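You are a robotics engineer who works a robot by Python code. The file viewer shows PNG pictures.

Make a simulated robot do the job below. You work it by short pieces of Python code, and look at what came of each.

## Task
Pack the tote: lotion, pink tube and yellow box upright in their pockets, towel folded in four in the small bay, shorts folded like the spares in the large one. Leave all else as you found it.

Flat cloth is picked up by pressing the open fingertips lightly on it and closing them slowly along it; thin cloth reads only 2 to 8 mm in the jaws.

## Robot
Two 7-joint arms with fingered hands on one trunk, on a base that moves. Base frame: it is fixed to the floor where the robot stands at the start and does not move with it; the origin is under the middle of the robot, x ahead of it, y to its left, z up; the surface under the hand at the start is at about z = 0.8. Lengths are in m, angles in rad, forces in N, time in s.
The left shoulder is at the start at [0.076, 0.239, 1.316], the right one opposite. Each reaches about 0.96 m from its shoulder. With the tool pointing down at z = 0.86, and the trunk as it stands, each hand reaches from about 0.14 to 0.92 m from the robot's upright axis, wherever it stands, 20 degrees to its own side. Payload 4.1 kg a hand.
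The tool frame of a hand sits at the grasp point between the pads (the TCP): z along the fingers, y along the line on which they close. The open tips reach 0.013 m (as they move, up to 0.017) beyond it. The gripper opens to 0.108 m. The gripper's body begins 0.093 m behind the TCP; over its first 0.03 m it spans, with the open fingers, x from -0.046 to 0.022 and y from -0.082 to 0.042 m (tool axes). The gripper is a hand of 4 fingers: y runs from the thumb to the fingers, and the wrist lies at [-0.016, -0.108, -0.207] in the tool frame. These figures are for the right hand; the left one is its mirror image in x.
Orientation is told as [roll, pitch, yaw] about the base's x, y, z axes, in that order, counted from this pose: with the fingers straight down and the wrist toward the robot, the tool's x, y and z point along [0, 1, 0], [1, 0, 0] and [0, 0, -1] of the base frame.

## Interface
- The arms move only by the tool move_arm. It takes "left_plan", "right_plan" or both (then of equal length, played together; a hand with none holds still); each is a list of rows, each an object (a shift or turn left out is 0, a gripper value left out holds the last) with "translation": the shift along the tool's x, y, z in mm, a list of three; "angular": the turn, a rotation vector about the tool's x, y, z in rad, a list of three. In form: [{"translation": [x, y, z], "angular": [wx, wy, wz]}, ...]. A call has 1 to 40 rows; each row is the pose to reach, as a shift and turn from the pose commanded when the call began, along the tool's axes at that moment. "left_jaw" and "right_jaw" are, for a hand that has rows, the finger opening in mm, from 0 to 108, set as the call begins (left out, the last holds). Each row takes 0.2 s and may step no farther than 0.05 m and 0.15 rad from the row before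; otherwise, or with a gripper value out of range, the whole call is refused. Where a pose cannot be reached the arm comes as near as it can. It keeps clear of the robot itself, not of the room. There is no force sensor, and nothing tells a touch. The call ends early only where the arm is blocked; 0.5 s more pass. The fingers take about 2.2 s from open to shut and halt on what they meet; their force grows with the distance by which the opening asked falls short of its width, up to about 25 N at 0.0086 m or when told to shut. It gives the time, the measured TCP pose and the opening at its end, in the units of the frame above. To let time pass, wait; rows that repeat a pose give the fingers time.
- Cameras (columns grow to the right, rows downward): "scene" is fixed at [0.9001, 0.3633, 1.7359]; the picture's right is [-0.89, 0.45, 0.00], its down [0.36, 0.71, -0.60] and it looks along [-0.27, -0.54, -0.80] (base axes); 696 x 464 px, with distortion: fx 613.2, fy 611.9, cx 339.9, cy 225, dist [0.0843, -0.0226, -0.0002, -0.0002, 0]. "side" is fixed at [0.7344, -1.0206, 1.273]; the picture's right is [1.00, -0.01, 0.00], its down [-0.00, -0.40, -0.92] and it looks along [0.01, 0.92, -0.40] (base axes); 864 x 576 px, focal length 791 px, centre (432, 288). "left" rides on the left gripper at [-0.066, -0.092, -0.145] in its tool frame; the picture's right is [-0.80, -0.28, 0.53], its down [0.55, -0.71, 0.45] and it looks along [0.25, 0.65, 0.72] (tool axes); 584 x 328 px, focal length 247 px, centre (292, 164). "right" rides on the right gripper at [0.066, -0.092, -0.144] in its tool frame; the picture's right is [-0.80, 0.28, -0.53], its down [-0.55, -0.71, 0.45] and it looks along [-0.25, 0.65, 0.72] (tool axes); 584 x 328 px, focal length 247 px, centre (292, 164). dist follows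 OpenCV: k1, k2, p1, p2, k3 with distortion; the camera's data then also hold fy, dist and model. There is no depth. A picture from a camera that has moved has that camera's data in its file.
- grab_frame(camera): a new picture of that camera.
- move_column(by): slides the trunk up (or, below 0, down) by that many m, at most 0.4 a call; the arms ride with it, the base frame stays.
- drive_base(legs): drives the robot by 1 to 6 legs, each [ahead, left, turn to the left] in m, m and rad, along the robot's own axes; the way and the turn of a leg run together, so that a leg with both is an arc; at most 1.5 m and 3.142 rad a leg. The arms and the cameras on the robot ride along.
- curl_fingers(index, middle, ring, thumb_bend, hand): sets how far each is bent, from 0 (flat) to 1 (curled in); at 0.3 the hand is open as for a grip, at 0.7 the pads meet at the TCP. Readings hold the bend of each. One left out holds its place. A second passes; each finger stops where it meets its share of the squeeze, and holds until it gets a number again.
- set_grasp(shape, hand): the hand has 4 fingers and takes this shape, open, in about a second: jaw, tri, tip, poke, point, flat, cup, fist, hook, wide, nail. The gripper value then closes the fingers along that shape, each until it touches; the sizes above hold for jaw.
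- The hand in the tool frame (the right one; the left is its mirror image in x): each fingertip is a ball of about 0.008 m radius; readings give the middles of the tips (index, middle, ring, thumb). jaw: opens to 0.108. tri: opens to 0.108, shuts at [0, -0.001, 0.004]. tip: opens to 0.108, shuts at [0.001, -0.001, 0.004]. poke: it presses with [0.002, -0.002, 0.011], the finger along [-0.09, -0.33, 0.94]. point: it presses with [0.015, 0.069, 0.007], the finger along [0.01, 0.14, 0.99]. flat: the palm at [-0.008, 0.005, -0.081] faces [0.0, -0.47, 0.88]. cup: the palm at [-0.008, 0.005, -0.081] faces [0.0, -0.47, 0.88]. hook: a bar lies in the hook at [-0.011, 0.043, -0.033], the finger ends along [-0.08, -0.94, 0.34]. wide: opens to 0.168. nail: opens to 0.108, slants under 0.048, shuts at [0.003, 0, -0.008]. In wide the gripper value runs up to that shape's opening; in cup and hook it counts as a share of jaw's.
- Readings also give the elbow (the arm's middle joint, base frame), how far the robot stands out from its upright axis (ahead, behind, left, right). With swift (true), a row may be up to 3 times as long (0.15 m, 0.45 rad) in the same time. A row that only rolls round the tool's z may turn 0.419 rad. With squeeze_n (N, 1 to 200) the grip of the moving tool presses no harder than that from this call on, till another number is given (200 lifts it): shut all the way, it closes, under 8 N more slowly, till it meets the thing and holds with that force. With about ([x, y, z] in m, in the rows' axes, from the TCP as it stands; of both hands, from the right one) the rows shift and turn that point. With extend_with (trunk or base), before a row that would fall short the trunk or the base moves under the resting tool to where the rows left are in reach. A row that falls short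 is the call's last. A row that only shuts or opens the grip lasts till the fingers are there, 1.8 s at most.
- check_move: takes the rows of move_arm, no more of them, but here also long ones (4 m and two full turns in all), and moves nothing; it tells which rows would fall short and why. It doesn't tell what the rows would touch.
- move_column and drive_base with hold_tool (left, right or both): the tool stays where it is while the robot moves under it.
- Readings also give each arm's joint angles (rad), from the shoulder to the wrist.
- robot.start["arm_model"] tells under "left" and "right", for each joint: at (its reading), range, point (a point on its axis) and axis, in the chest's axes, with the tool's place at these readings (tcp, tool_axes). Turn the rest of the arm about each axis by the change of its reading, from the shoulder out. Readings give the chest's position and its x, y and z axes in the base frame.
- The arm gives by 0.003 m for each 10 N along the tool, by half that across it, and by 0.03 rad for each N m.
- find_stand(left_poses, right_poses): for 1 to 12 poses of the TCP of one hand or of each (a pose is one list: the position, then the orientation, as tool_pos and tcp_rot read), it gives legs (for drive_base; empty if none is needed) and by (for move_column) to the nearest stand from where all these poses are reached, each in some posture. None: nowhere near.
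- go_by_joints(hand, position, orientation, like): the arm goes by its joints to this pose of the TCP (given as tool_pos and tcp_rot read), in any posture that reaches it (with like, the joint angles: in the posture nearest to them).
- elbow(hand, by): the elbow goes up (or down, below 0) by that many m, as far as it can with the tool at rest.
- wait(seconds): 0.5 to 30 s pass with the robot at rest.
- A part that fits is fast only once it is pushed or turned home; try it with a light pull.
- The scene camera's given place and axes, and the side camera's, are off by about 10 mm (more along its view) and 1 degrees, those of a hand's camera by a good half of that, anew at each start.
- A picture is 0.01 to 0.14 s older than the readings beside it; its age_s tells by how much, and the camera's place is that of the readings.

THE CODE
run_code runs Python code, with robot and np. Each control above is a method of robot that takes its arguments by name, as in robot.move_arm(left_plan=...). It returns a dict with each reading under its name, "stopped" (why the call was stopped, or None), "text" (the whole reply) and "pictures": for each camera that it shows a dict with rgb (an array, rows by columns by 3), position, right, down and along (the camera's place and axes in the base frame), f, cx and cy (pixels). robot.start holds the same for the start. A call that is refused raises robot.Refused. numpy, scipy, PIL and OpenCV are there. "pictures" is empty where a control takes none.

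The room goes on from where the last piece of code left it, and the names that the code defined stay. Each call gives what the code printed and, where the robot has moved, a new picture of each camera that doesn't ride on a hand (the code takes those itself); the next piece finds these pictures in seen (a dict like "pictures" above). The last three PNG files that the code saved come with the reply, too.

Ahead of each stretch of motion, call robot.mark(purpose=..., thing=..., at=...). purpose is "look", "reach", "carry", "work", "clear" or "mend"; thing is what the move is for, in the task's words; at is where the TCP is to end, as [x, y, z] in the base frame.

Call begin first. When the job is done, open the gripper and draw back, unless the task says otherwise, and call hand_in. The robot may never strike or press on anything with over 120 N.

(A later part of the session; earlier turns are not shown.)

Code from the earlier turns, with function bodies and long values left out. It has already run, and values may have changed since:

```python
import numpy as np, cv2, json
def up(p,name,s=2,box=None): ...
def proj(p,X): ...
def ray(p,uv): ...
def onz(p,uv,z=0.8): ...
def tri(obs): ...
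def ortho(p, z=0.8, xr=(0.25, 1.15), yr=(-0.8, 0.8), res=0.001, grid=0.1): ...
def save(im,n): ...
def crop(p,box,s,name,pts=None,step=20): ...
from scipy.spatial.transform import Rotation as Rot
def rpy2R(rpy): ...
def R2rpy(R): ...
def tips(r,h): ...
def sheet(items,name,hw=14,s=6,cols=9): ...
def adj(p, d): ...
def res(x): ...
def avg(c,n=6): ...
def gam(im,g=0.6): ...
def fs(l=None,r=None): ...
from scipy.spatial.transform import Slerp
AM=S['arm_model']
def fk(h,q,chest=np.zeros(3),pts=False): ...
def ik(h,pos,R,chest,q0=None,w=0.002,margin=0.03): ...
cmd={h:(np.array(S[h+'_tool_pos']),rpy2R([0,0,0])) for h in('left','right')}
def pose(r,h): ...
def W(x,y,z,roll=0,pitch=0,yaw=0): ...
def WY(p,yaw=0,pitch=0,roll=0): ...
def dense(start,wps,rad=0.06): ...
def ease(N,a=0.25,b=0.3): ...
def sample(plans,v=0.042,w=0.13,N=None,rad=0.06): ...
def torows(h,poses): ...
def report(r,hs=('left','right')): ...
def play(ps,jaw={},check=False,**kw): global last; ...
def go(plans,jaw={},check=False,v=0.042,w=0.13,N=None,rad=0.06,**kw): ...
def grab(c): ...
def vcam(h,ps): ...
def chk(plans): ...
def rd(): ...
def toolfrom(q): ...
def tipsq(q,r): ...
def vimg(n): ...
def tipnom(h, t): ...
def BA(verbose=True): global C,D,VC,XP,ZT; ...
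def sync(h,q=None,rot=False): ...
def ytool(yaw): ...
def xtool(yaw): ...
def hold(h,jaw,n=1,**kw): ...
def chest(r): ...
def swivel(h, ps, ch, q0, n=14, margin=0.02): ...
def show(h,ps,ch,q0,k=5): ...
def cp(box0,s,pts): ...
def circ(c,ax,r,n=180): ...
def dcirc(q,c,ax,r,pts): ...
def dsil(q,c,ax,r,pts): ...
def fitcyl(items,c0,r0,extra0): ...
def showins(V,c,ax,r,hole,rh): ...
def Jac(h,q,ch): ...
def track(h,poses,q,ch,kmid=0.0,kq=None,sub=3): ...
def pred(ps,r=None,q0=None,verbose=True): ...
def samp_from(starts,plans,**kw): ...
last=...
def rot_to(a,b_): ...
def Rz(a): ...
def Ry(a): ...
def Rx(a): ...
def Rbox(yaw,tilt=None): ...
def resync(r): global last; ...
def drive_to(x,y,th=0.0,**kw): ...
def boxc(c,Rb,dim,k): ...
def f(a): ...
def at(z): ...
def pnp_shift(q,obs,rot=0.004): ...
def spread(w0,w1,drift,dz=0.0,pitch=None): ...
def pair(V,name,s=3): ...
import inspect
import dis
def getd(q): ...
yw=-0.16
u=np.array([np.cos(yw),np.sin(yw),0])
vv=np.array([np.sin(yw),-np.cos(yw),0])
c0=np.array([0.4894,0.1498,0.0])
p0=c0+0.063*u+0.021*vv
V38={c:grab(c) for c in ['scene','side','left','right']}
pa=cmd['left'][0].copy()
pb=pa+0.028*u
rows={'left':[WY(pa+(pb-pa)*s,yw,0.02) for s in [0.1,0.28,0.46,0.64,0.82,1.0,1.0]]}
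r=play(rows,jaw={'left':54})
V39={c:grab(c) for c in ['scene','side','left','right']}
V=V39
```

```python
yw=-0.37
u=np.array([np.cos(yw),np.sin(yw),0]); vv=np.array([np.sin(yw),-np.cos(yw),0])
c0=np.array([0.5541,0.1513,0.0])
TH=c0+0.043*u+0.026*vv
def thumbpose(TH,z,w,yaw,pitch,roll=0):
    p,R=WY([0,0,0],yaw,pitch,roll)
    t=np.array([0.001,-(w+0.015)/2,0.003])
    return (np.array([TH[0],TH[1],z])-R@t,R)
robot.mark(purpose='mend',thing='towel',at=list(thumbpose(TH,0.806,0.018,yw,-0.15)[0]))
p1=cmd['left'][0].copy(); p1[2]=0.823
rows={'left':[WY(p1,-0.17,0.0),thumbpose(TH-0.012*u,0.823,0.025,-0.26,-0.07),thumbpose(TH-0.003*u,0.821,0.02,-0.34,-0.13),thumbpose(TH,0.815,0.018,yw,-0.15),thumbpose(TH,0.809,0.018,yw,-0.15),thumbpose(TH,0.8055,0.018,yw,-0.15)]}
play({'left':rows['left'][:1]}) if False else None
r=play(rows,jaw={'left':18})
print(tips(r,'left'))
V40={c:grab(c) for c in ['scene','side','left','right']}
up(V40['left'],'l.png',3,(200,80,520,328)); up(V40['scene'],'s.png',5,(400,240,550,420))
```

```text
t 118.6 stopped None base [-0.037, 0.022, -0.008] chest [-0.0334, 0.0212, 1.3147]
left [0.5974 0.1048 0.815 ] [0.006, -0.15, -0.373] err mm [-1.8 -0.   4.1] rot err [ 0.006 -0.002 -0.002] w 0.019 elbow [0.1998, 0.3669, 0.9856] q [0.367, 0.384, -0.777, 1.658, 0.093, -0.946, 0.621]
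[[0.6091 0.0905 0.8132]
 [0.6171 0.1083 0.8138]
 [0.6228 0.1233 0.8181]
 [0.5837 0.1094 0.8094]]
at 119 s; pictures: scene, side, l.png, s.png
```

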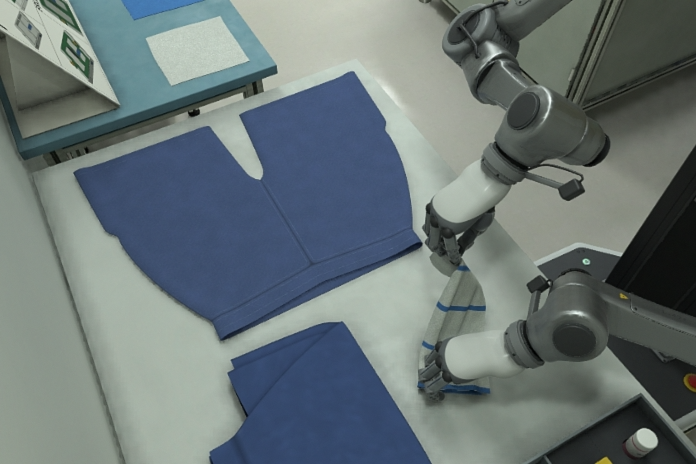

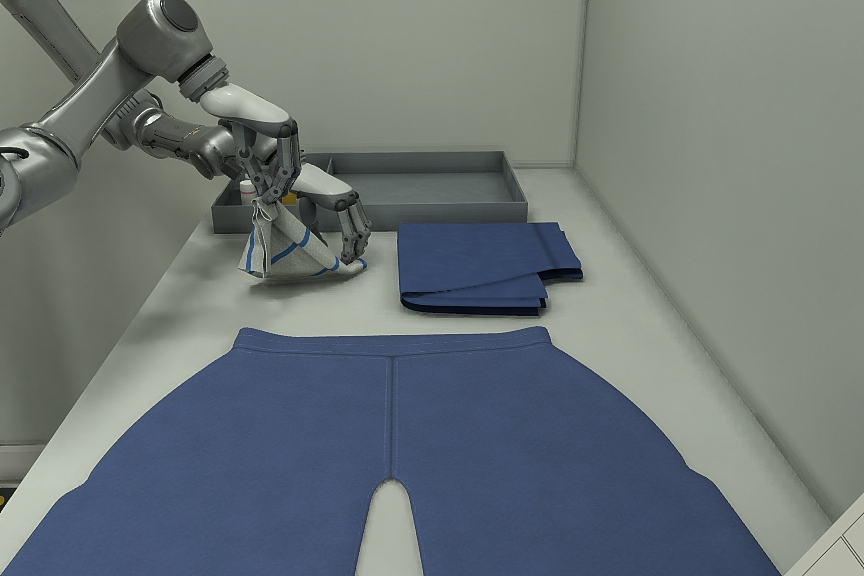

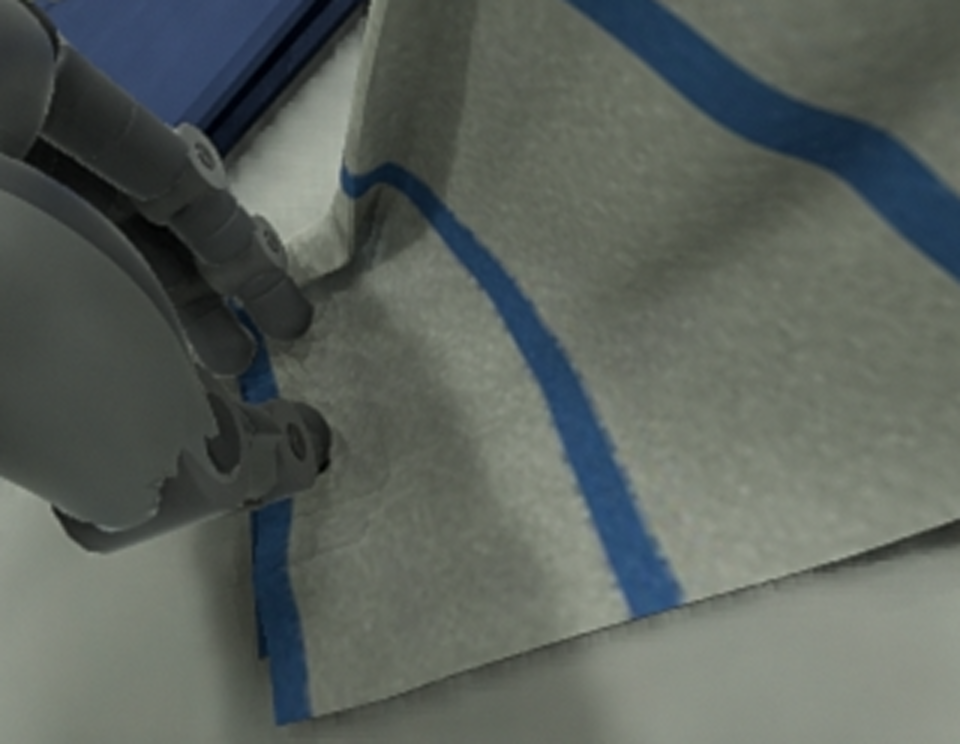

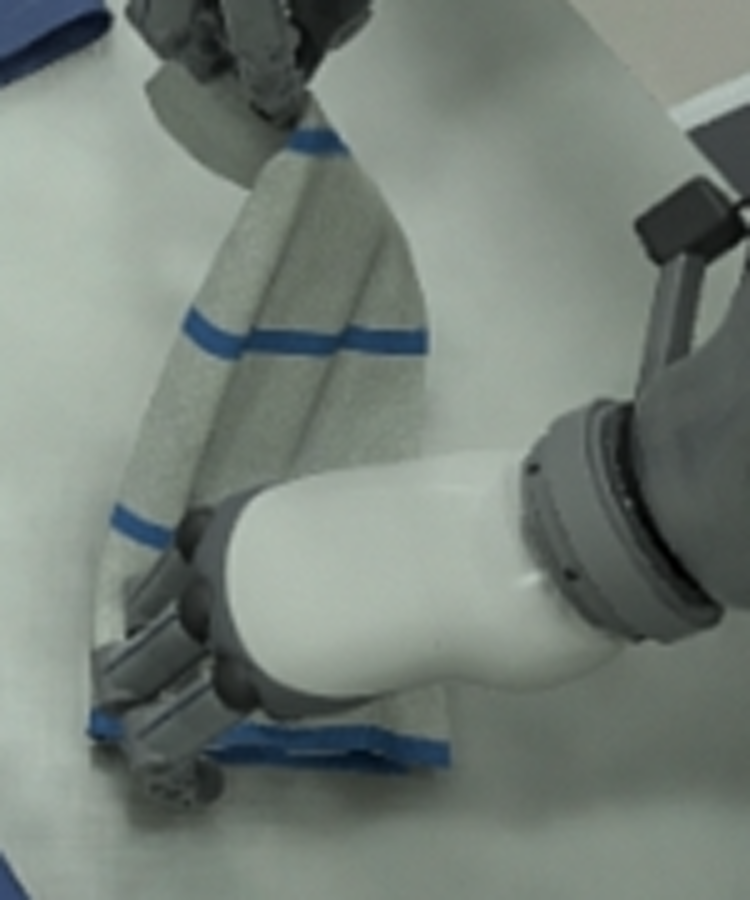

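```python
V=V40
a=onz(V['scene'],(490,393.4),0.803); b=onz(V['scene'],(418,388),0.812)
print(a,b,np.arctan2(*(b-a)[[1,0]]))
ws=[0.024,0.034,0.044,0.054,0.064,0.072,0.074]
yws=np.linspace(-0.44,-0.60,7)
rows={'left':[thumbpose(TH,0.8058,w,y_,-(0.0045+0.0005)/(w+0.015)+0.005) for w,y_ in zip(ws,yws)]}
robot.mark(purpose='mend',thing='towel',at=list(rows['left'][-1][0]))
r=play(rows,jaw={'left':74})
print(tips(r,'left'))
V41={c:grab(c) for c in ['scene','side','left','right']}
up(V41['left'],'l.png',3,(160,60,480,328)); up(V41['scene'],'s.png',5,(380,240,550,420)); up(V41['side'],'d.png',6,(230,180,410,300))
```

```text
[0.5479 0.1488 0.803 ] [0.6449 0.095  0.812 ] -0.5065063274429931
t 121.0 stopped None base [-0.037, 0.0221, -0.008] chest [-0.0325, 0.0212, 1.3137]
left [0.6195 0.0865 0.8138] [0.003, -0.049, -0.601] err mm [-1.3  0.8  2.7] rot err [ 0.004  0.    -0.001] w 0.074 elbow [0.2587, 0.3786, 1.0227] q [0.539, 0.435, -0.864, 1.566, 0.426, -0.927, 0.403]
[[0.6514 0.0541 0.812 ]
 [0.6612 0.0697 0.8122]
 [0.6729 0.0842 0.8159]
 [0.5838 0.1169 0.8106]]
at 121 s; pictures: scene, side, l.png, s.png, d.png
```

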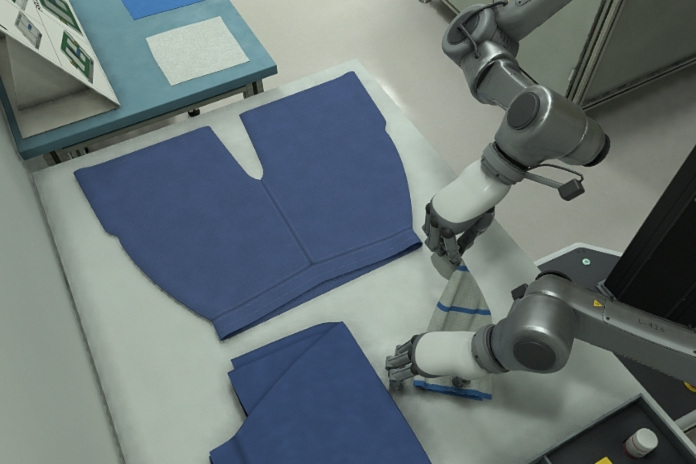

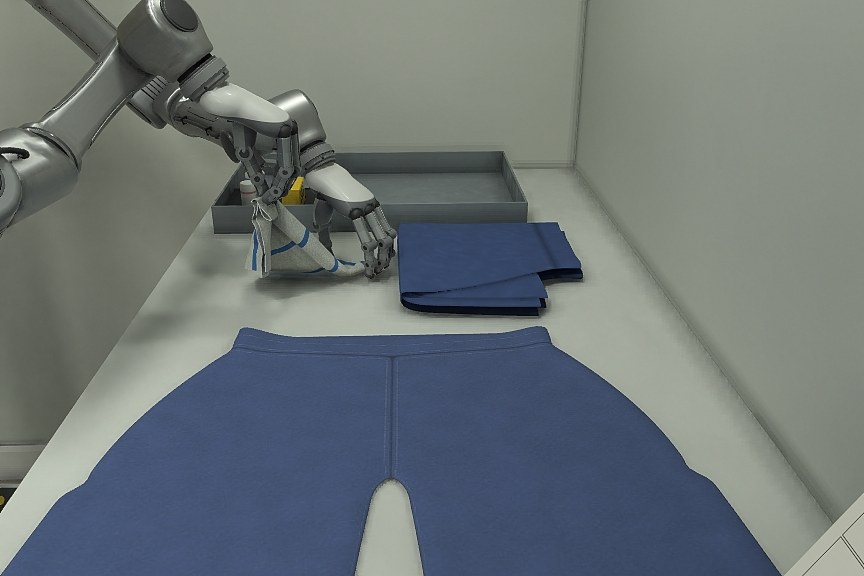

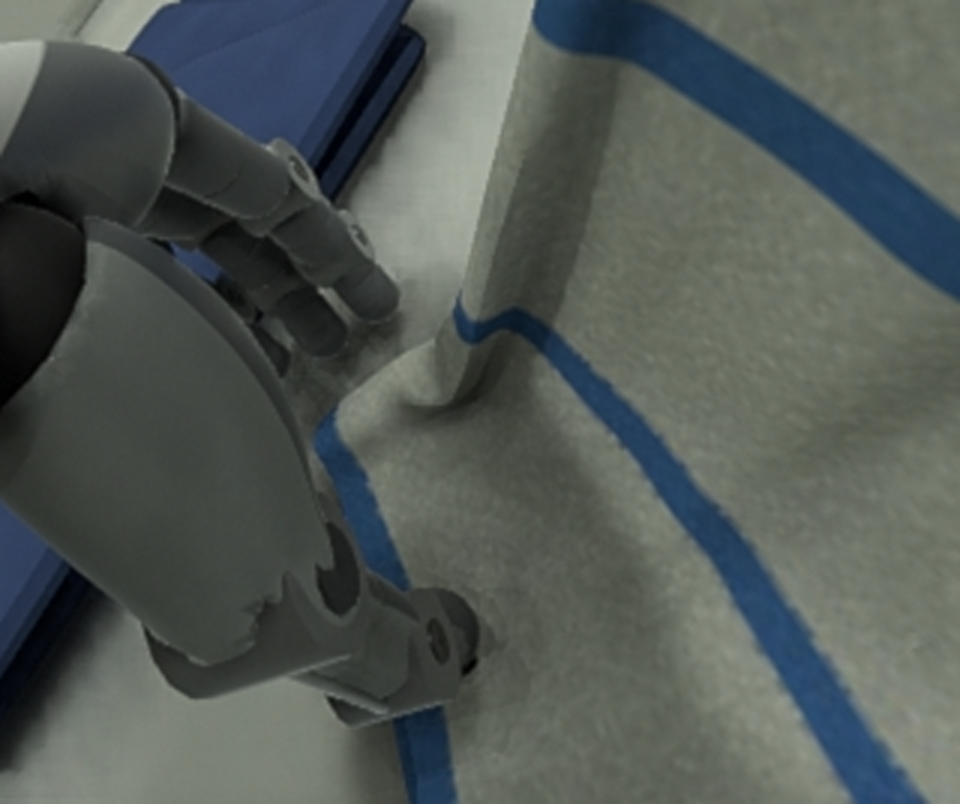

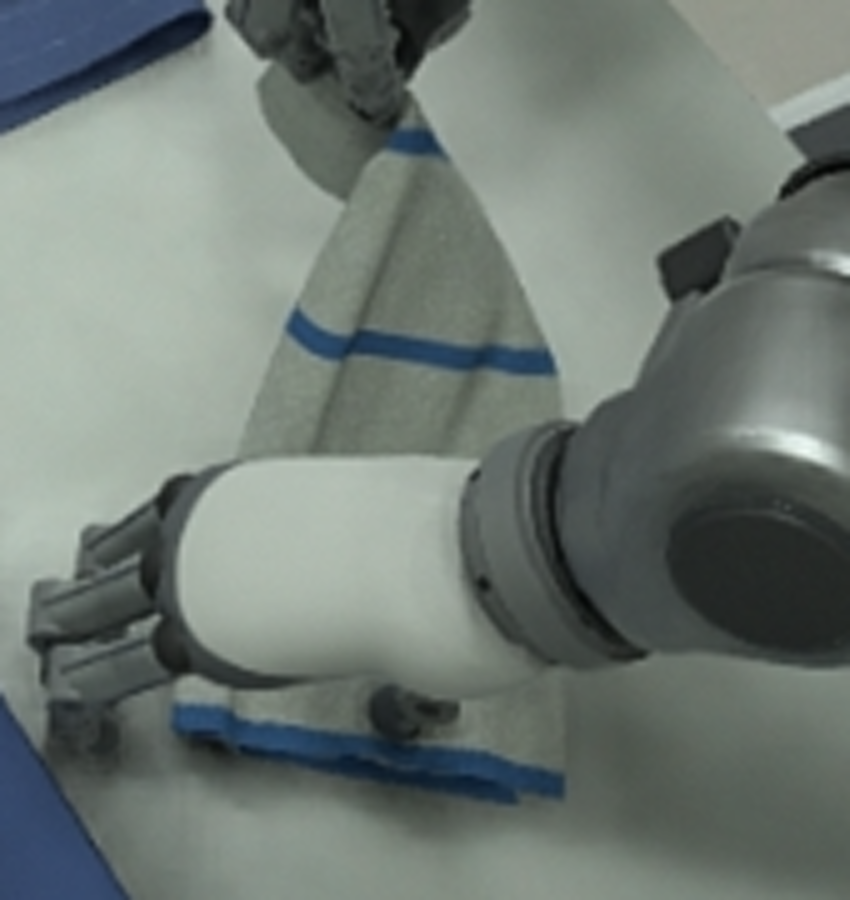

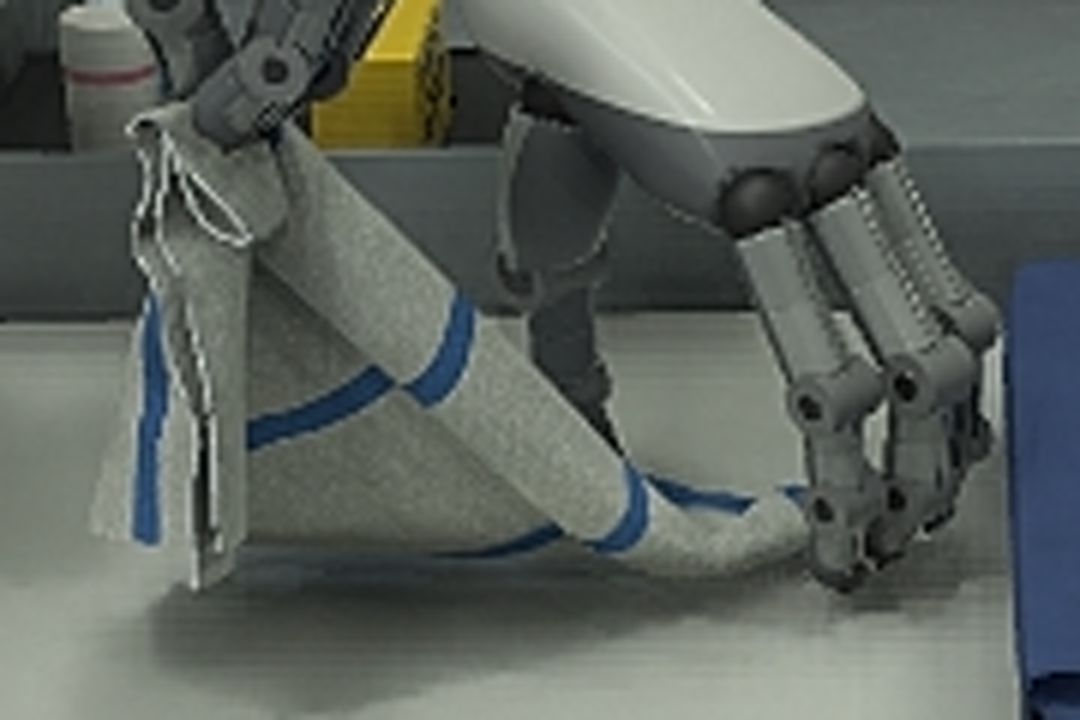

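```python
import itertools
dis.dis(chk)
dis.dis(WY)
```

```text
2           RESUME                   0

   4           LOAD_FAST                0 (plans)
               LOAD_ATTR                1 (items + NULL|self)
               CALL                     0
               GET_ITER
               LOAD_FAST_AND_CLEAR      1 (h)
               LOAD_FAST_AND_CLEAR      2 (w)
               SWAP                     3
       L1:     BUILD_MAP                0
               SWAP                     2
               GET_ITER
       L2:     FOR_ITER                20 (to L3)
               UNPACK_SEQUENCE          2
               STORE_FAST_STORE_FAST   18 (h, w)
               LOAD_FAST                1 (h)
               LOAD_CONST               1 ('_plan')
               BINARY_OP                0 (+)
               LOAD_GLOBAL              3 (torows + NULL)
               LOAD_FAST_LOAD_FAST     18 (h, w)
               CALL                     2
               MAP_ADD                  2
               JUMP_BACKWARD           22 (to L2)
       L3:     END_FOR
               POP_TOP
       L4:     STORE_FAST               3 (a)
               STORE_FAST               1 (h)
               STORE_FAST               2 (w)

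   5           LOAD_GLOBAL              4 (robot)
               LOAD_ATTR                6 (check_move)
               PUSH_NULL
               LOAD_CONST               5 (())
               BUILD_MAP                0
               LOAD_FAST                3 (a)
               DICT_MERGE               1
               CALL_FUNCTION_EX         1
               STORE_FAST               4 (r)
               LOAD_GLOBAL              9 (print + NULL)
               LOAD_CONST               2 ('\n')
               LOAD_ATTR               11 (join + NULL|self)
               LOAD_CONST               3 (<code object <genexpr> at 0x7f044cecaa30, file "code12", line 5>)
               MAKE_FUNCTION
               LOAD_FAST                4 (r)
               LOAD_CONST               4 ('text')
               BINARY_SUBSCR
               LOAD_ATTR               13 (split + NULL|self)
               LOAD_CONST               2 ('\n')
               CALL                     1
               GET_ITER
               CALL                     0
               CALL                     1
               CALL                     1
               POP_TOP
               LOAD_FAST                4 (r)
               RETURN_VALUE

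  --   L5:     SWAP                     2
               POP_TOP

   4           SWAP                     3
               STORE_FAST               2 (w)
               STORE_FAST               1 (h)
               RERAISE                  0
ExceptionTable:
  L1 to L4 -> L5 [3]

Disassembly of <code object <genexpr> at 0x7f044cecaa30, file "code12", line 5>:
   5           RETURN_GENERATOR
               POP_TOP
       L1:     RESUME                   0
               LOAD_FAST                0 (.0)
               GET_ITER
       L2:     FOR_ITER                15 (to L5)
               STORE_FAST               1 (l)
               LOAD_CONST               0 ('fingertips')
               LOAD_FAST                1 (l)
               CONTAINS_OP              1
       L3:     POP_JUMP_IF_TRUE         2 (to L4)
               JUMP_BACKWARD           11 (to L2)
       L4:     LOAD_FAST                1 (l)
               YIELD_VALUE              0
               RESUME                   5
               POP_TOP
               JUMP_BACKWARD           17 (to L2)
       L5:     END_FOR
               POP_TOP
               RETURN_CONST             1 (None)

  --   L6:     CALL_INTRINSIC_1         3 (INTRINSIC_STOPITERATION_ERROR)
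               RERAISE                  1
ExceptionTable:
  L1 to L3 -> L6 [0] lasti
  L4 to L6 -> L6 [0] lasti
  9           RESUME                   0
              LOAD_GLOBAL              0 (np)
              LOAD_ATTR                3 (array + NULL|self)
              LOAD_FAST                0 (p)
              LOAD_GLOBAL              4 (float)
              CALL                     2
              LOAD_GLOBAL              7 (rpy2R + NULL)
              LOAD_FAST_LOAD_FAST     50 (roll, pitch)
              LOAD_FAST                1 (yaw)
              BUILD_LIST               3
              CALL                     1
              BUILD_TUPLE              2
              RETURN_VALUE
at 121 s; pictures: none, as the robot has not moved
```

```python
def pairpose(c,head,sp,yl,rl,yr,rr,pl=0,pr=0):
    c=np.array(c,float); l=np.array([-np.sin(head),np.cos(head),0])
    return {'left':WY(c+l*sp/2,head+yl,pl,rl),'right':WY(c-l*sp/2,head+yr,pr,rr)}
def tst(sp,yl,rl,yr,rr,pl=0,pr=0,c=(0.55,0.05,0.83),head=0):
    a=pairpose(c,head,0.26,yl,rl,yr,rr,pl,pr)
    plans={h:[(a[h][0]+[0,0,0.05],a[h][1])] for h in a}
    sps=[0.2,0.16,0.14,0.13,0.12,0.11,0.10,0.09,0.08]
    for s_ in sps:
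        b=pairpose(c,head,s_,yl,rl,yr,rr,pl,pr)
        for h in b: plans[h].append(b[h])
    r=robot.check_move(**{h+'_plan':torows(h,plans[h]) for h in plans})
    t=[l for l in r['text'].split('\n') if 'fingertips' not in l]
    print((yl,rl,yr,rr,pl,pr),' | '.join(t)[:420])
print(WY([0,0,0],0,0,0.2)[1][:,2])
for a in [(0,0,0,0),(-0.2,-0.1,0.2,0.1),(-0.35,-0.2,0.35,0.2),(-0.35,0,0.35,0),(-0.5,0,0.5,0),(0,-0.25,0,0.25),(-0.2,-0.2,0.2,0.2)]:
    tst(0,*a)
```

```text
[ 0.      0.1987 -0.9801]
(0, 0, 0, 0, 0, 0) every row is in reach
(-0.2, -0.1, 0.2, 0.1, 0, 0) every row is in reach
(-0.35, -0.2, 0.35, 0.2, 0, 0) every row is in reach
(-0.35, 0, 0.35, 0, 0, 0) every row is in reach
(-0.5, 0, 0.5, 0, 0, 0) every row is in reach
(0, -0.25, 0, 0.25, 0, 0) every row is in reach
(-0.2, -0.2, 0.2, 0.2, 0, 0) every row is in reach
at 121 s; pictures: scene, side
```

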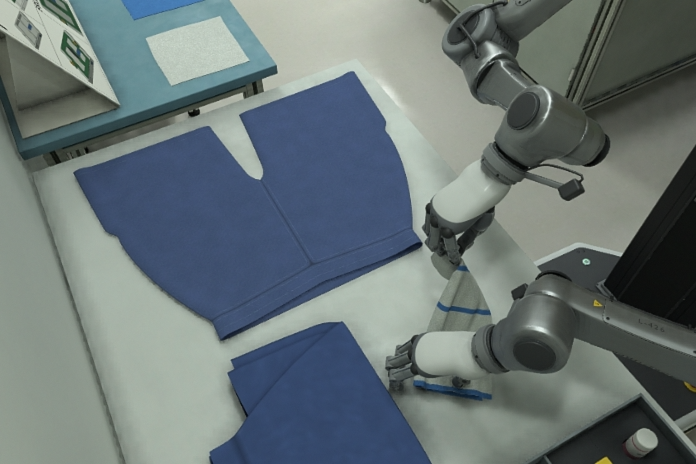

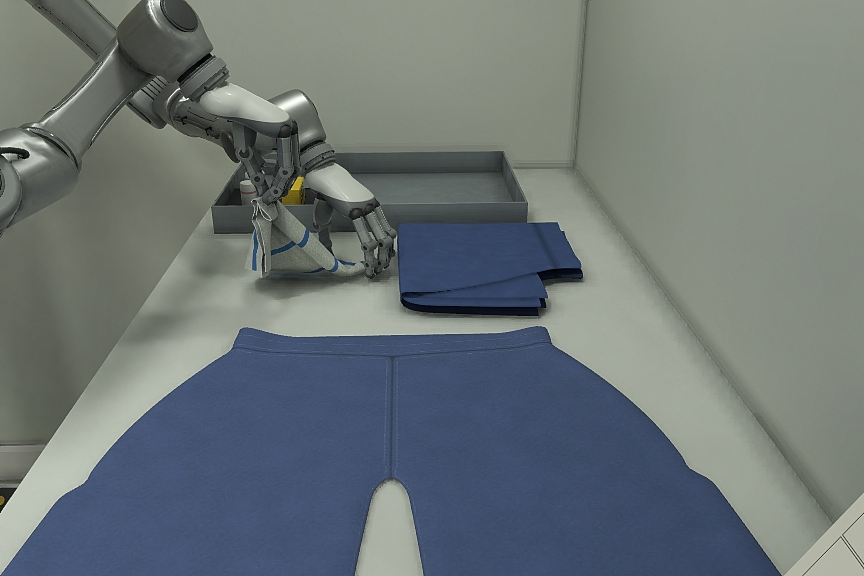

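```python
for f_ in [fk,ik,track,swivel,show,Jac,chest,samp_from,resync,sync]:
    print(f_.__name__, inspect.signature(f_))
dis.dis(pred)
for h in AM: print(h,[ (j['range']) for j in AM[h]['joints']] if 'joints' in AM[h] else AM[h])
```

```text
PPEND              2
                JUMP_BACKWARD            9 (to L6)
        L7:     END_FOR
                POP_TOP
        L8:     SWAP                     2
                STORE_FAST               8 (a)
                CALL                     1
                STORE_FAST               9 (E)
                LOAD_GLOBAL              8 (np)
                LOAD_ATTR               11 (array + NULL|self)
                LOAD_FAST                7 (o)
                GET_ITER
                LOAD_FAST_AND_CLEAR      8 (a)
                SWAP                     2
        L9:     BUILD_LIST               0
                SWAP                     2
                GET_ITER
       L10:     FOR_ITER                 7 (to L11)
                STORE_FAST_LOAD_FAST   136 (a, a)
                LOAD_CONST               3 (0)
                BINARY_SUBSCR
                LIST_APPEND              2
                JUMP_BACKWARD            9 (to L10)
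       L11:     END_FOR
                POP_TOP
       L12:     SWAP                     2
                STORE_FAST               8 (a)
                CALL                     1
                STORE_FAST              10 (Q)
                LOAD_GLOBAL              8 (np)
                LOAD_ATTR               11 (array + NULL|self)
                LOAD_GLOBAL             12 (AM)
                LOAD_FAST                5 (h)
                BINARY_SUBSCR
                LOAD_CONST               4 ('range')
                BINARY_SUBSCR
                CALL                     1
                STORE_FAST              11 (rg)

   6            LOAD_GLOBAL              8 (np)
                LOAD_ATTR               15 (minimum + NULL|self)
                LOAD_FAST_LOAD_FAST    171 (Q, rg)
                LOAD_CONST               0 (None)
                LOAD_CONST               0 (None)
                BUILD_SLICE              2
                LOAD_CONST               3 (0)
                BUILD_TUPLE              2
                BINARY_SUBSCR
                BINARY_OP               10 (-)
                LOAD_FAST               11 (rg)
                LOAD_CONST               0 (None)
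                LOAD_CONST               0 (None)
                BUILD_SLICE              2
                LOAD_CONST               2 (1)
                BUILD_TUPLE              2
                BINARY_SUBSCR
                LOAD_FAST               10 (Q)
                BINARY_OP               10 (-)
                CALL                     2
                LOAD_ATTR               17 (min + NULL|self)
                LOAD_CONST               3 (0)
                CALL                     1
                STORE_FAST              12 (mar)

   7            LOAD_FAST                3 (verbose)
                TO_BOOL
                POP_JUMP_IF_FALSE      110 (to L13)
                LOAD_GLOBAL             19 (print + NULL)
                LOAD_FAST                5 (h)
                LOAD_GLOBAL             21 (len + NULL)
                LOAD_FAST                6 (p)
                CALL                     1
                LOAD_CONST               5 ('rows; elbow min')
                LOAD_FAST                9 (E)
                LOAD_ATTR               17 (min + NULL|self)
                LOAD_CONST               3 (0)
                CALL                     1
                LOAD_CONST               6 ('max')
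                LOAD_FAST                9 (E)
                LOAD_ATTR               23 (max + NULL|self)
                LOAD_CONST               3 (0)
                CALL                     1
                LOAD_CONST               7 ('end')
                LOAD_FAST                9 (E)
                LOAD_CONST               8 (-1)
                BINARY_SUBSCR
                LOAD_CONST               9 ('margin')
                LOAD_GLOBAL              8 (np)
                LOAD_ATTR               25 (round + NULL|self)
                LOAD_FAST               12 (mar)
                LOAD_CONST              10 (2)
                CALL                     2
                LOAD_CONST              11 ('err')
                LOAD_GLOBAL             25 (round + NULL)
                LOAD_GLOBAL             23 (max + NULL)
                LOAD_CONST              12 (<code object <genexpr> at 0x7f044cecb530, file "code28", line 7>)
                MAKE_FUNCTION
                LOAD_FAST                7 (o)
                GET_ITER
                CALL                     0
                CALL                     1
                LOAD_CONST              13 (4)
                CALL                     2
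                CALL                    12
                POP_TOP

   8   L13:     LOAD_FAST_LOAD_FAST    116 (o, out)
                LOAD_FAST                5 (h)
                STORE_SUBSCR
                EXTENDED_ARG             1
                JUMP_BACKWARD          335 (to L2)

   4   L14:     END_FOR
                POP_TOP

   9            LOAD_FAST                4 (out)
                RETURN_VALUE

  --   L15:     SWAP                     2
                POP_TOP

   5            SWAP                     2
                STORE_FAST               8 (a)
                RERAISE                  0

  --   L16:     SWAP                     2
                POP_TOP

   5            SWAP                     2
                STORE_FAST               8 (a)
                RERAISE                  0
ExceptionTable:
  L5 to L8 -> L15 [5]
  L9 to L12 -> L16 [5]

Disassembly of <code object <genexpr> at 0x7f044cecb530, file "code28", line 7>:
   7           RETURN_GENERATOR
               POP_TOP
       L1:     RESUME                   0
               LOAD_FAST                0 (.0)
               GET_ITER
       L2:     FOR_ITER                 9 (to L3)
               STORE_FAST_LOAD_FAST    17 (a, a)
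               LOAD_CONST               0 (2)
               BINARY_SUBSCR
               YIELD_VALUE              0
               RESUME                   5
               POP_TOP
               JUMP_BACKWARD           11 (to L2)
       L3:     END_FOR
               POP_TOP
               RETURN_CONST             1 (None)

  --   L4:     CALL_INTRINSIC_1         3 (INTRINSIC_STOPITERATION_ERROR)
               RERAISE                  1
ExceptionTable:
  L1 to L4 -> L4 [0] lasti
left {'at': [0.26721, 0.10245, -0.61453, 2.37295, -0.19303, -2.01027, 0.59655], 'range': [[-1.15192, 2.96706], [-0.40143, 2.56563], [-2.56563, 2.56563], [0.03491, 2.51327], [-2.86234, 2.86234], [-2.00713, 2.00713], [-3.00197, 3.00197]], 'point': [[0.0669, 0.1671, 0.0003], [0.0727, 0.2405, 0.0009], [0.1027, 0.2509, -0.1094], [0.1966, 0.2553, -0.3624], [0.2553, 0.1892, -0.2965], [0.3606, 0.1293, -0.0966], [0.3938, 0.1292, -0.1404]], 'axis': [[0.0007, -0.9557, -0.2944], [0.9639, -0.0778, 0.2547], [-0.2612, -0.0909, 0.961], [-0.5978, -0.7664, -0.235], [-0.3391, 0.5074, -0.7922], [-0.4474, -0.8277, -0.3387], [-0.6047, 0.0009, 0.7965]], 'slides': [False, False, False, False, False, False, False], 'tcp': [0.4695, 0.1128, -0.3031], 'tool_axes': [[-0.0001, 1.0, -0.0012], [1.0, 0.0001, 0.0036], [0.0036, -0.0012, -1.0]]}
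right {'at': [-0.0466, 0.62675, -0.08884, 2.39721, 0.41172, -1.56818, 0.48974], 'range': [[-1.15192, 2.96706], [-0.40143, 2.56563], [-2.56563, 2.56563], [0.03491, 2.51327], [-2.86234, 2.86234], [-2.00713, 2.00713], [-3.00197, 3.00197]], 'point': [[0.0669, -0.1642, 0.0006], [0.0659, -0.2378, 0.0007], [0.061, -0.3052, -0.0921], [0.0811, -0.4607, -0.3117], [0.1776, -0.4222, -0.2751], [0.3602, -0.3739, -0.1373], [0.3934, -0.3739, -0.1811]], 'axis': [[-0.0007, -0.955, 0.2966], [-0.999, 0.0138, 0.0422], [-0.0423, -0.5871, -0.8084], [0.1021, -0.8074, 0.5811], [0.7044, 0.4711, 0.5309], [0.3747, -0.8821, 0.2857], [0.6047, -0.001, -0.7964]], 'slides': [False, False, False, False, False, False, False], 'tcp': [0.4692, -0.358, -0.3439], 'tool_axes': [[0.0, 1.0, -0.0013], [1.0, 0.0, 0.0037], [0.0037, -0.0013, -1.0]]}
at 121 s; pictures: none, as the robot has not moved
```

```python
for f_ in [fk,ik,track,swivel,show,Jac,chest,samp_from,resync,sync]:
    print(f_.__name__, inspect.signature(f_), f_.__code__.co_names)
o_=fk('left',np.array(last['left_joint angles'])) if True else None
print([np.shape(a) for a in o_]); print(o_)
print(chest(last) if chest.__code__.co_argcount else chest())
```

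```text
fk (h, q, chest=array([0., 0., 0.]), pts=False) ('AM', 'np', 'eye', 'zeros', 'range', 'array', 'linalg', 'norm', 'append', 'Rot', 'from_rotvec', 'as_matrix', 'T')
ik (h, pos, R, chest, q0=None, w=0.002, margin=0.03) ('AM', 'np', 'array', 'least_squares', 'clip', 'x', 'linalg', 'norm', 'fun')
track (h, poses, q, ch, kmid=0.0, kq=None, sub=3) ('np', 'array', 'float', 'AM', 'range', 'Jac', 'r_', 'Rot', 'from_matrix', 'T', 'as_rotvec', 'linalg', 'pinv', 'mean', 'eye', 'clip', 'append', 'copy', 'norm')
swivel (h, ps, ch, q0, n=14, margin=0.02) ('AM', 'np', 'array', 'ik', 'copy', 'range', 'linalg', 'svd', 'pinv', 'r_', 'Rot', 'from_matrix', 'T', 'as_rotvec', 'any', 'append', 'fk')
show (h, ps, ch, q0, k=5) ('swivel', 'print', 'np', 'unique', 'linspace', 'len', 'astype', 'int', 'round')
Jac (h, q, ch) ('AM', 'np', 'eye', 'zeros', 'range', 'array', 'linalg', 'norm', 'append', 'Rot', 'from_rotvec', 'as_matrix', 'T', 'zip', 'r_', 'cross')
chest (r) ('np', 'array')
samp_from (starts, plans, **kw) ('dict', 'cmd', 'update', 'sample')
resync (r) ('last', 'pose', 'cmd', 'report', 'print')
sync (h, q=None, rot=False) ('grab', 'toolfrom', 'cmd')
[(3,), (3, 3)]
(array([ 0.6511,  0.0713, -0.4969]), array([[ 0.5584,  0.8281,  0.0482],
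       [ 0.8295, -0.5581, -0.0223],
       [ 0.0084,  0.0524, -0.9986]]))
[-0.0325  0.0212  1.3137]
at 121 s; pictures: none, as the robot has not moved
```

```python
def tob(ps_,b):
    Rb=Rz(b[2]); o=np.array([b[0],b[1],0])
    return [(Rb.T@(p-o),Rb.T@R) for p,R in ps_]
def fromb(p,b): return Rz(b[2])@p+np.array([b[0],b[1],0])
CH0=np.array([0.003,0,1.315])
print(np.array(fk('left',np.array(last['left_joint angles']),chest(last),True)[2]).round(3), last['left_elbow'])
def interp(a,b,n):
    S_=Slerp([0,1],Rot.from_matrix([a[1],b[1]]))
    return [(a[0]+(b[0]-a[0])*t,S_(t).as_matrix()) for t in np.linspace(0,1,n+1)[1:]]
def simpath(h,wps,bs,q0,n=10,ch=CH0):
    # wps: world poses, bs: base pose for each
    loc=[tob([w],b)[0] for w,b in zip(wps,bs)]
    p,R=fk(h,q0,ch); cur=(p,R); q=q0; out=[]
    for l,b in zip(loc,bs):
        o=track(h,interp(cur,l,n),q,ch); q=o[-1][0]; cur=l
        rg=np.array(AM[h]['range']); Q=np.array([a[0] for a in o])
        mar=np.minimum(Q-rg[:,0],rg[:,1]-Q).min(0)
        out.append((q,fromb(o[-1][1],b),max(a[2] for a in o),mar))
    return out
def rep(h,out):
    for q,e,er,m in out: print('  ',h,'q',q.round(2),'elb',e.round(3),'err %.4f'%er,'mar %.2f(%d)'%(m.min(),m.argmin()+1))
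qL=np.array([0.272, 0.396, -0.639, 1.745, 0.017, -1.22, 0.803]); qR=np.array([0.606, 0.354, -1.098, 1.573, 0.066, -1.271, 1.265])
for hd,cen,b1,b2 in [(1.0,(0.524,0.08),(0.08,-0.15,0.6),(0.12,0.05,0.65)),(1.57,(0.6,0.09),(0.17,-0.3,0.75),(0.12,0.05,0.75)),(1.25,(0.56,0.09),(0.12,-0.22,0.7),(0.12,0.05,0.7))]:
    print(hd,cen,b1,b2)
    A=pairpose([*cen,0.81],hd,0.1,-0.3,-0.15,0.3,0.15); B=pairpose([*cen,1.03],hd,0.1,-0.3,-0.15,0.3,0.15)
    Cc=pairpose([0.452,0.40,1.02],1.57,0.1,-0.3,-0.15,0.3,0.15); E=pairpose([0.452,0.56,0.82],1.57,0.1,-0.3,-0.15,0.3,0.15)
    for h,q0 in (('left',qL),('right',qR)):
        rep(h,simpath(h,[A[h],B[h],Cc[h],E[h]],[b1,b1,b2,b2],q0))
```

```text
[[0.034 0.188 1.314]
 [0.046 0.261 1.317]
 [0.104 0.304 1.228]
 [0.26  0.381 1.022]
 [0.341 0.31  0.999]
 [0.528 0.171 1.018]
 [0.558 0.152 0.976]] [0.2587, 0.3786, 1.0227]
1.0 (0.524, 0.08) (0.08, -0.15, 0.6) (0.12, 0.05, 0.65)
   left q [ 0.08  0.07 -0.88  1.81 -0.37 -1.36  1.07] elb [0.046 0.119 0.935] err 0.0000 mar 0.47(2)
   left q [ 0.36 -0.11 -0.77  2.19 -0.32 -2.01  0.85] elb [0.166 0.112 0.967] err 0.0000 mar 0.00(6)
   left q [ 0.12 -0.21 -0.63  2.31 -0.78 -2.01  0.81] elb [0.144 0.243 0.95 ] err 0.0112 mar 0.00(6)
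   left q [-0.01  0.06 -0.3   1.88 -0.39 -1.36  0.97] elb [0.045 0.31  0.932] err 0.0000 mar 0.05(6)
   right q [ 0.56  0.83 -1.24  1.93  0.5  -0.71  0.73] elb [ 0.578 -0.395  1.095] err 0.0000 mar 0.58(4)
   right q [ 0.86  1.07 -1.1   2.34  0.85 -1.    0.87] elb [ 0.64  -0.401  1.223] err 0.0000 mar 0.17(4)
   right q [ 1.12  0.71 -1.24  2.08  1.17 -0.93  0.41] elb [ 0.696 -0.013  1.222] err 0.0000 mar 0.19(4)
   right q [ 1.07  0.14 -1.37  1.11  1.33 -0.67 -0.1 ] elb [0.575 0.146 1.136] err 0.0000 mar 0.51(4)
1.57 (0.6, 0.09) (0.17, -0.3, 0.75) (0.12, 0.05, 0.75)
   left q [ 0.18 -0.03 -0.73  1.62 -0.49 -1.46  1.34] elb [ 0.148 -0.042  0.943] err 0.0000 mar 0.37(2)
   left q [ 0.44 -0.16 -0.61  1.98 -0.49 -2.01  1.04] elb [ 0.249 -0.023  0.984] err 0.0026 mar 0.00(6)
   left q [ 0.15 -0.22 -0.7   2.25 -0.73 -2.01  0.84] elb [0.136 0.248 0.954] err 0.0066 mar 0.00(6)
   left q [ 0.06  0.05 -0.4   1.82 -0.37 -1.36  0.99] elb [0.041 0.314 0.935] err 0.0000 mar 0.05(6)
   right q [ 0.99  0.64 -1.46  1.5   1.39 -0.54 -0.1 ] elb [ 0.727 -0.308  1.164] err 0.0000 mar 0.80(2)
   right q [ 1.25  0.87 -1.33  1.86  1.5  -0.76  0.13] elb [ 0.77  -0.336  1.29 ] err 0.0000 mar 0.66(4)
   right q [ 1.17  0.88 -1.37  2.16  1.12 -0.79  0.54] elb [ 0.719 -0.     1.264] err 0.0000 mar 0.35(4)
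   right q [ 1.1   0.31 -1.5   1.26  1.31 -0.55  0.09] elb [0.613 0.156 1.157] err 0.0000 mar 0.42(4)
1.25 (0.56, 0.09) (0.12, -0.22, 0.7) (0.12, 0.05, 0.7)
   left q [ 0.13  0.02 -0.82  1.73 -0.41 -1.39  1.17] elb [0.084 0.044 0.938] err 0.0000 mar 0.43(2)
   left q [ 0.4  -0.13 -0.7   2.09 -0.37 -2.    0.92] elb [0.196 0.052 0.975] err 0.0000 mar 0.01(6)
   left q [ 0.14 -0.21 -0.67  2.28 -0.75 -2.01  0.83] elb [0.14  0.247 0.952] err 0.0094 mar 0.00(6)
   left q [ 0.02  0.06 -0.36  1.85 -0.38 -1.36  0.98] elb [0.042 0.313 0.933] err 0.0000 mar 0.05(6)
   right q [ 0.74  0.79 -1.32  1.78  0.78 -0.61  0.49] elb [ 0.665 -0.359  1.122] err 0.0000 mar 0.73(4)
   right q [ 1.02  1.02 -1.19  2.16  1.07 -0.87  0.62] elb [ 0.714 -0.372  1.251] err 0.0000 mar 0.35(4)
   right q [ 1.12  0.79 -1.27  2.12  1.15 -0.88  0.46] elb [ 0.707 -0.008  1.235] err 0.0000 mar 0.35(4)
   right q [ 1.07  0.23 -1.41  1.19  1.31 -0.63 -0.01] elb [0.593 0.148 1.14 ] err 0.0000 mar 0.46(4)
at 121 s; pictures: none, as the robot has not moved
```

```python
V=V41
print(tri([(V['left'],(266,204)),(V['scene'],(414.4,385.5))]))
print(onz(V['scene'],(493,399.4),0.803),onz(V['scene'],(483.4,400.4),0.802))
print(onz(V['left'],(160+405/3,60+800/3),0.803), onz(V['left'],(160+375/3,60+570/3),0.803))
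print('bend',onz(V['left'],(160+430/3,60+402/3),0.81))
print(tips(last,'left'),last['left_fingertips'])
save(ortho(V['left'],0.806,(0.52,0.70),(0.0,0.18),0.00025,0.02),'o.png')
```

```text
(array([0.646 , 0.0894, 0.8068]), [array([ 0.5, -2.3]), array([0.8, 1. ])])
[0.5493 0.1585 0.803 ] [0.5629 0.1532 0.802 ]
[0.5769 0.1419 0.803 ] [0.6096 0.1112 0.803 ]
bend [0.6142 0.0716 0.81  ]
[[0.6514 0.0541 0.812 ]
 [0.6612 0.0697 0.8122]
 [0.6729 0.0842 0.8159]
 [0.5838 0.1169 0.8106]] [[-0.0087, 0.0445, 0.004], [0.0097, 0.0438, 0.0038], [0.0283, 0.0454, 0.0002], [0.0049, -0.0467, 0.0009]]
at 121 s; pictures: o.png
```

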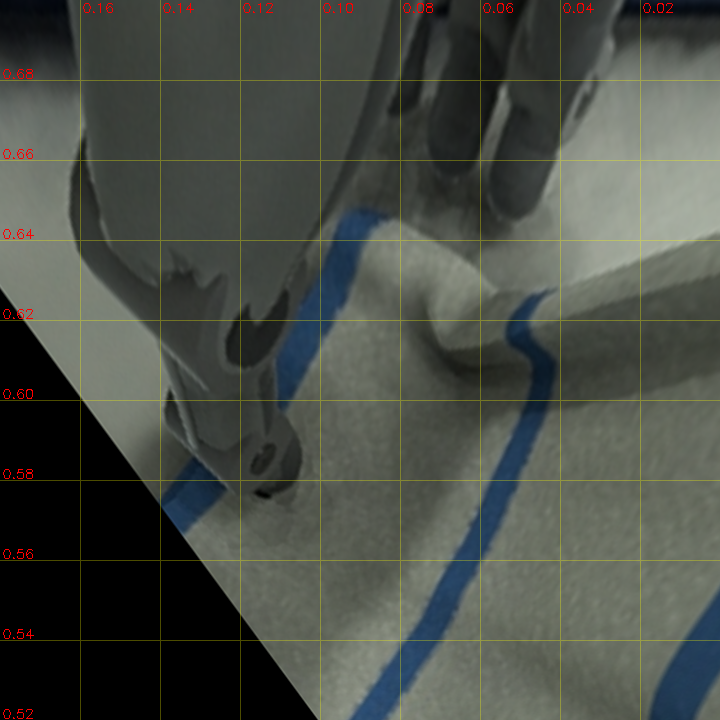

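```python
tl=np.array([0.0049,-0.0467,0.0009])
def tpose(P,yaw,pitch,t=tl,roll=0):
    p,R=WY([0,0,0],yaw,pitch,roll); return (np.array(P,float)-R@t,R)
T0=cmd['left'][0]+cmd['left'][1]@tl; print(T0)
def seg(a,b,n,e=None):
    S_=Slerp([0,1],Rot.from_matrix([a[1],b[1]]))
    ts=np.linspace(0,1,n+1)[1:]
    if e: ts=e(ts)
    return [(a[0]+(b[0]-a[0])*t,S_(t).as_matrix()) for t in ts]
def chain(start,wps,ns):
    out=[];c=start
    for w,n in zip(wps,ns): out+=seg(c,w,n); c=w
    return out
ns=[1,3,4,2,3]
Lw=[tpose([T0[0],T0[1],0.8062],-0.6,-0.08),tpose([0.583,0.137,0.8062],-0.54,-0.09),tpose([0.581,0.182,0.8062],-0.36,-0.09),tpose([0.5805,0.193,0.8062],-0.29,-0.09),tpose([0.5805,0.203,0.8062],-0.25,-0.09)]
Rw=[WY([0.522,-0.015,0.958],-0.03,-0.02),WY([0.478,-0.005,0.930],-0.15,-0.1),WY([0.547,-0.02,0.868],-0.25,-0.3),WY([0.584,-0.028,0.845],-0.25,-0.35),WY([0.578,-0.027,0.8135],-0.25,-0.1)]
ps={'left':chain(cmd['left'],Lw,ns),'right':chain(cmd['right'],Rw,ns)}
print([round(float(np.linalg.norm(a[0]+a[1]@tl-b[0])),3) for a,b in zip(ps['left'],ps['right'])])
pred(ps)
robot.mark(purpose='mend',thing='towel',at=[0.578,-0.027,0.8135])
r=play(ps)
V42={c:grab(c) for c in ['scene','side','left','right']}
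up(V42['left'],'l.png',2); up(V42['right'],'r.png',2); up(V42['side'],'d.png',5,(220,210,410,340))
```

```text
[0.5851 0.116  0.8078]
[0.21, 0.211, 0.212, 0.216, 0.21, 0.207, 0.209, 0.214, 0.218, 0.224, 0.226, 0.228, 0.23]
left 13 rows; elbow min [0.2114 0.3769 1.0001] max [0.2576 0.4017 1.0182] end [0.2114 0.4017 1.0001] margin [1.54 0.82 1.7  0.91 2.45 1.04 2.38] err 0.0
right 13 rows; elbow min [ 0.2557 -0.3199  1.0087] max [ 0.2899 -0.2966  1.0396] end [ 0.2704 -0.2966  1.0166] margin [1.7  0.75 1.33 0.44 2.52 0.18 1.35] err 0.0
t 124.5 stopped None base [-0.0369, 0.022, -0.008] chest [-0.0336, 0.0205, 1.3144]
left [0.6226 0.1838 0.8169] [0.002, -0.078, -0.25] err mm [-1.7 -3.   5.6] rot err [0.005 0.011 0.   ] w 0.0745 elbow [0.2144, 0.4017, 0.9998] q [0.391, 0.468, -0.693, 1.627, 0.206, -0.997, 0.62]
right [ 0.5772 -0.0265  0.816 ] [0.001, -0.1, -0.25] err mm [-0.8  0.5  2.5] rot err [ 0.001 -0.     0.   ] w 0.0 elbow [0.2704, -0.3001, 1.02] q [0.602, 0.339, -1.171, 1.583, -0.075, -1.442, 1.555]
at 124 s; pictures: scene, side, l.png, r.png, d.png
```

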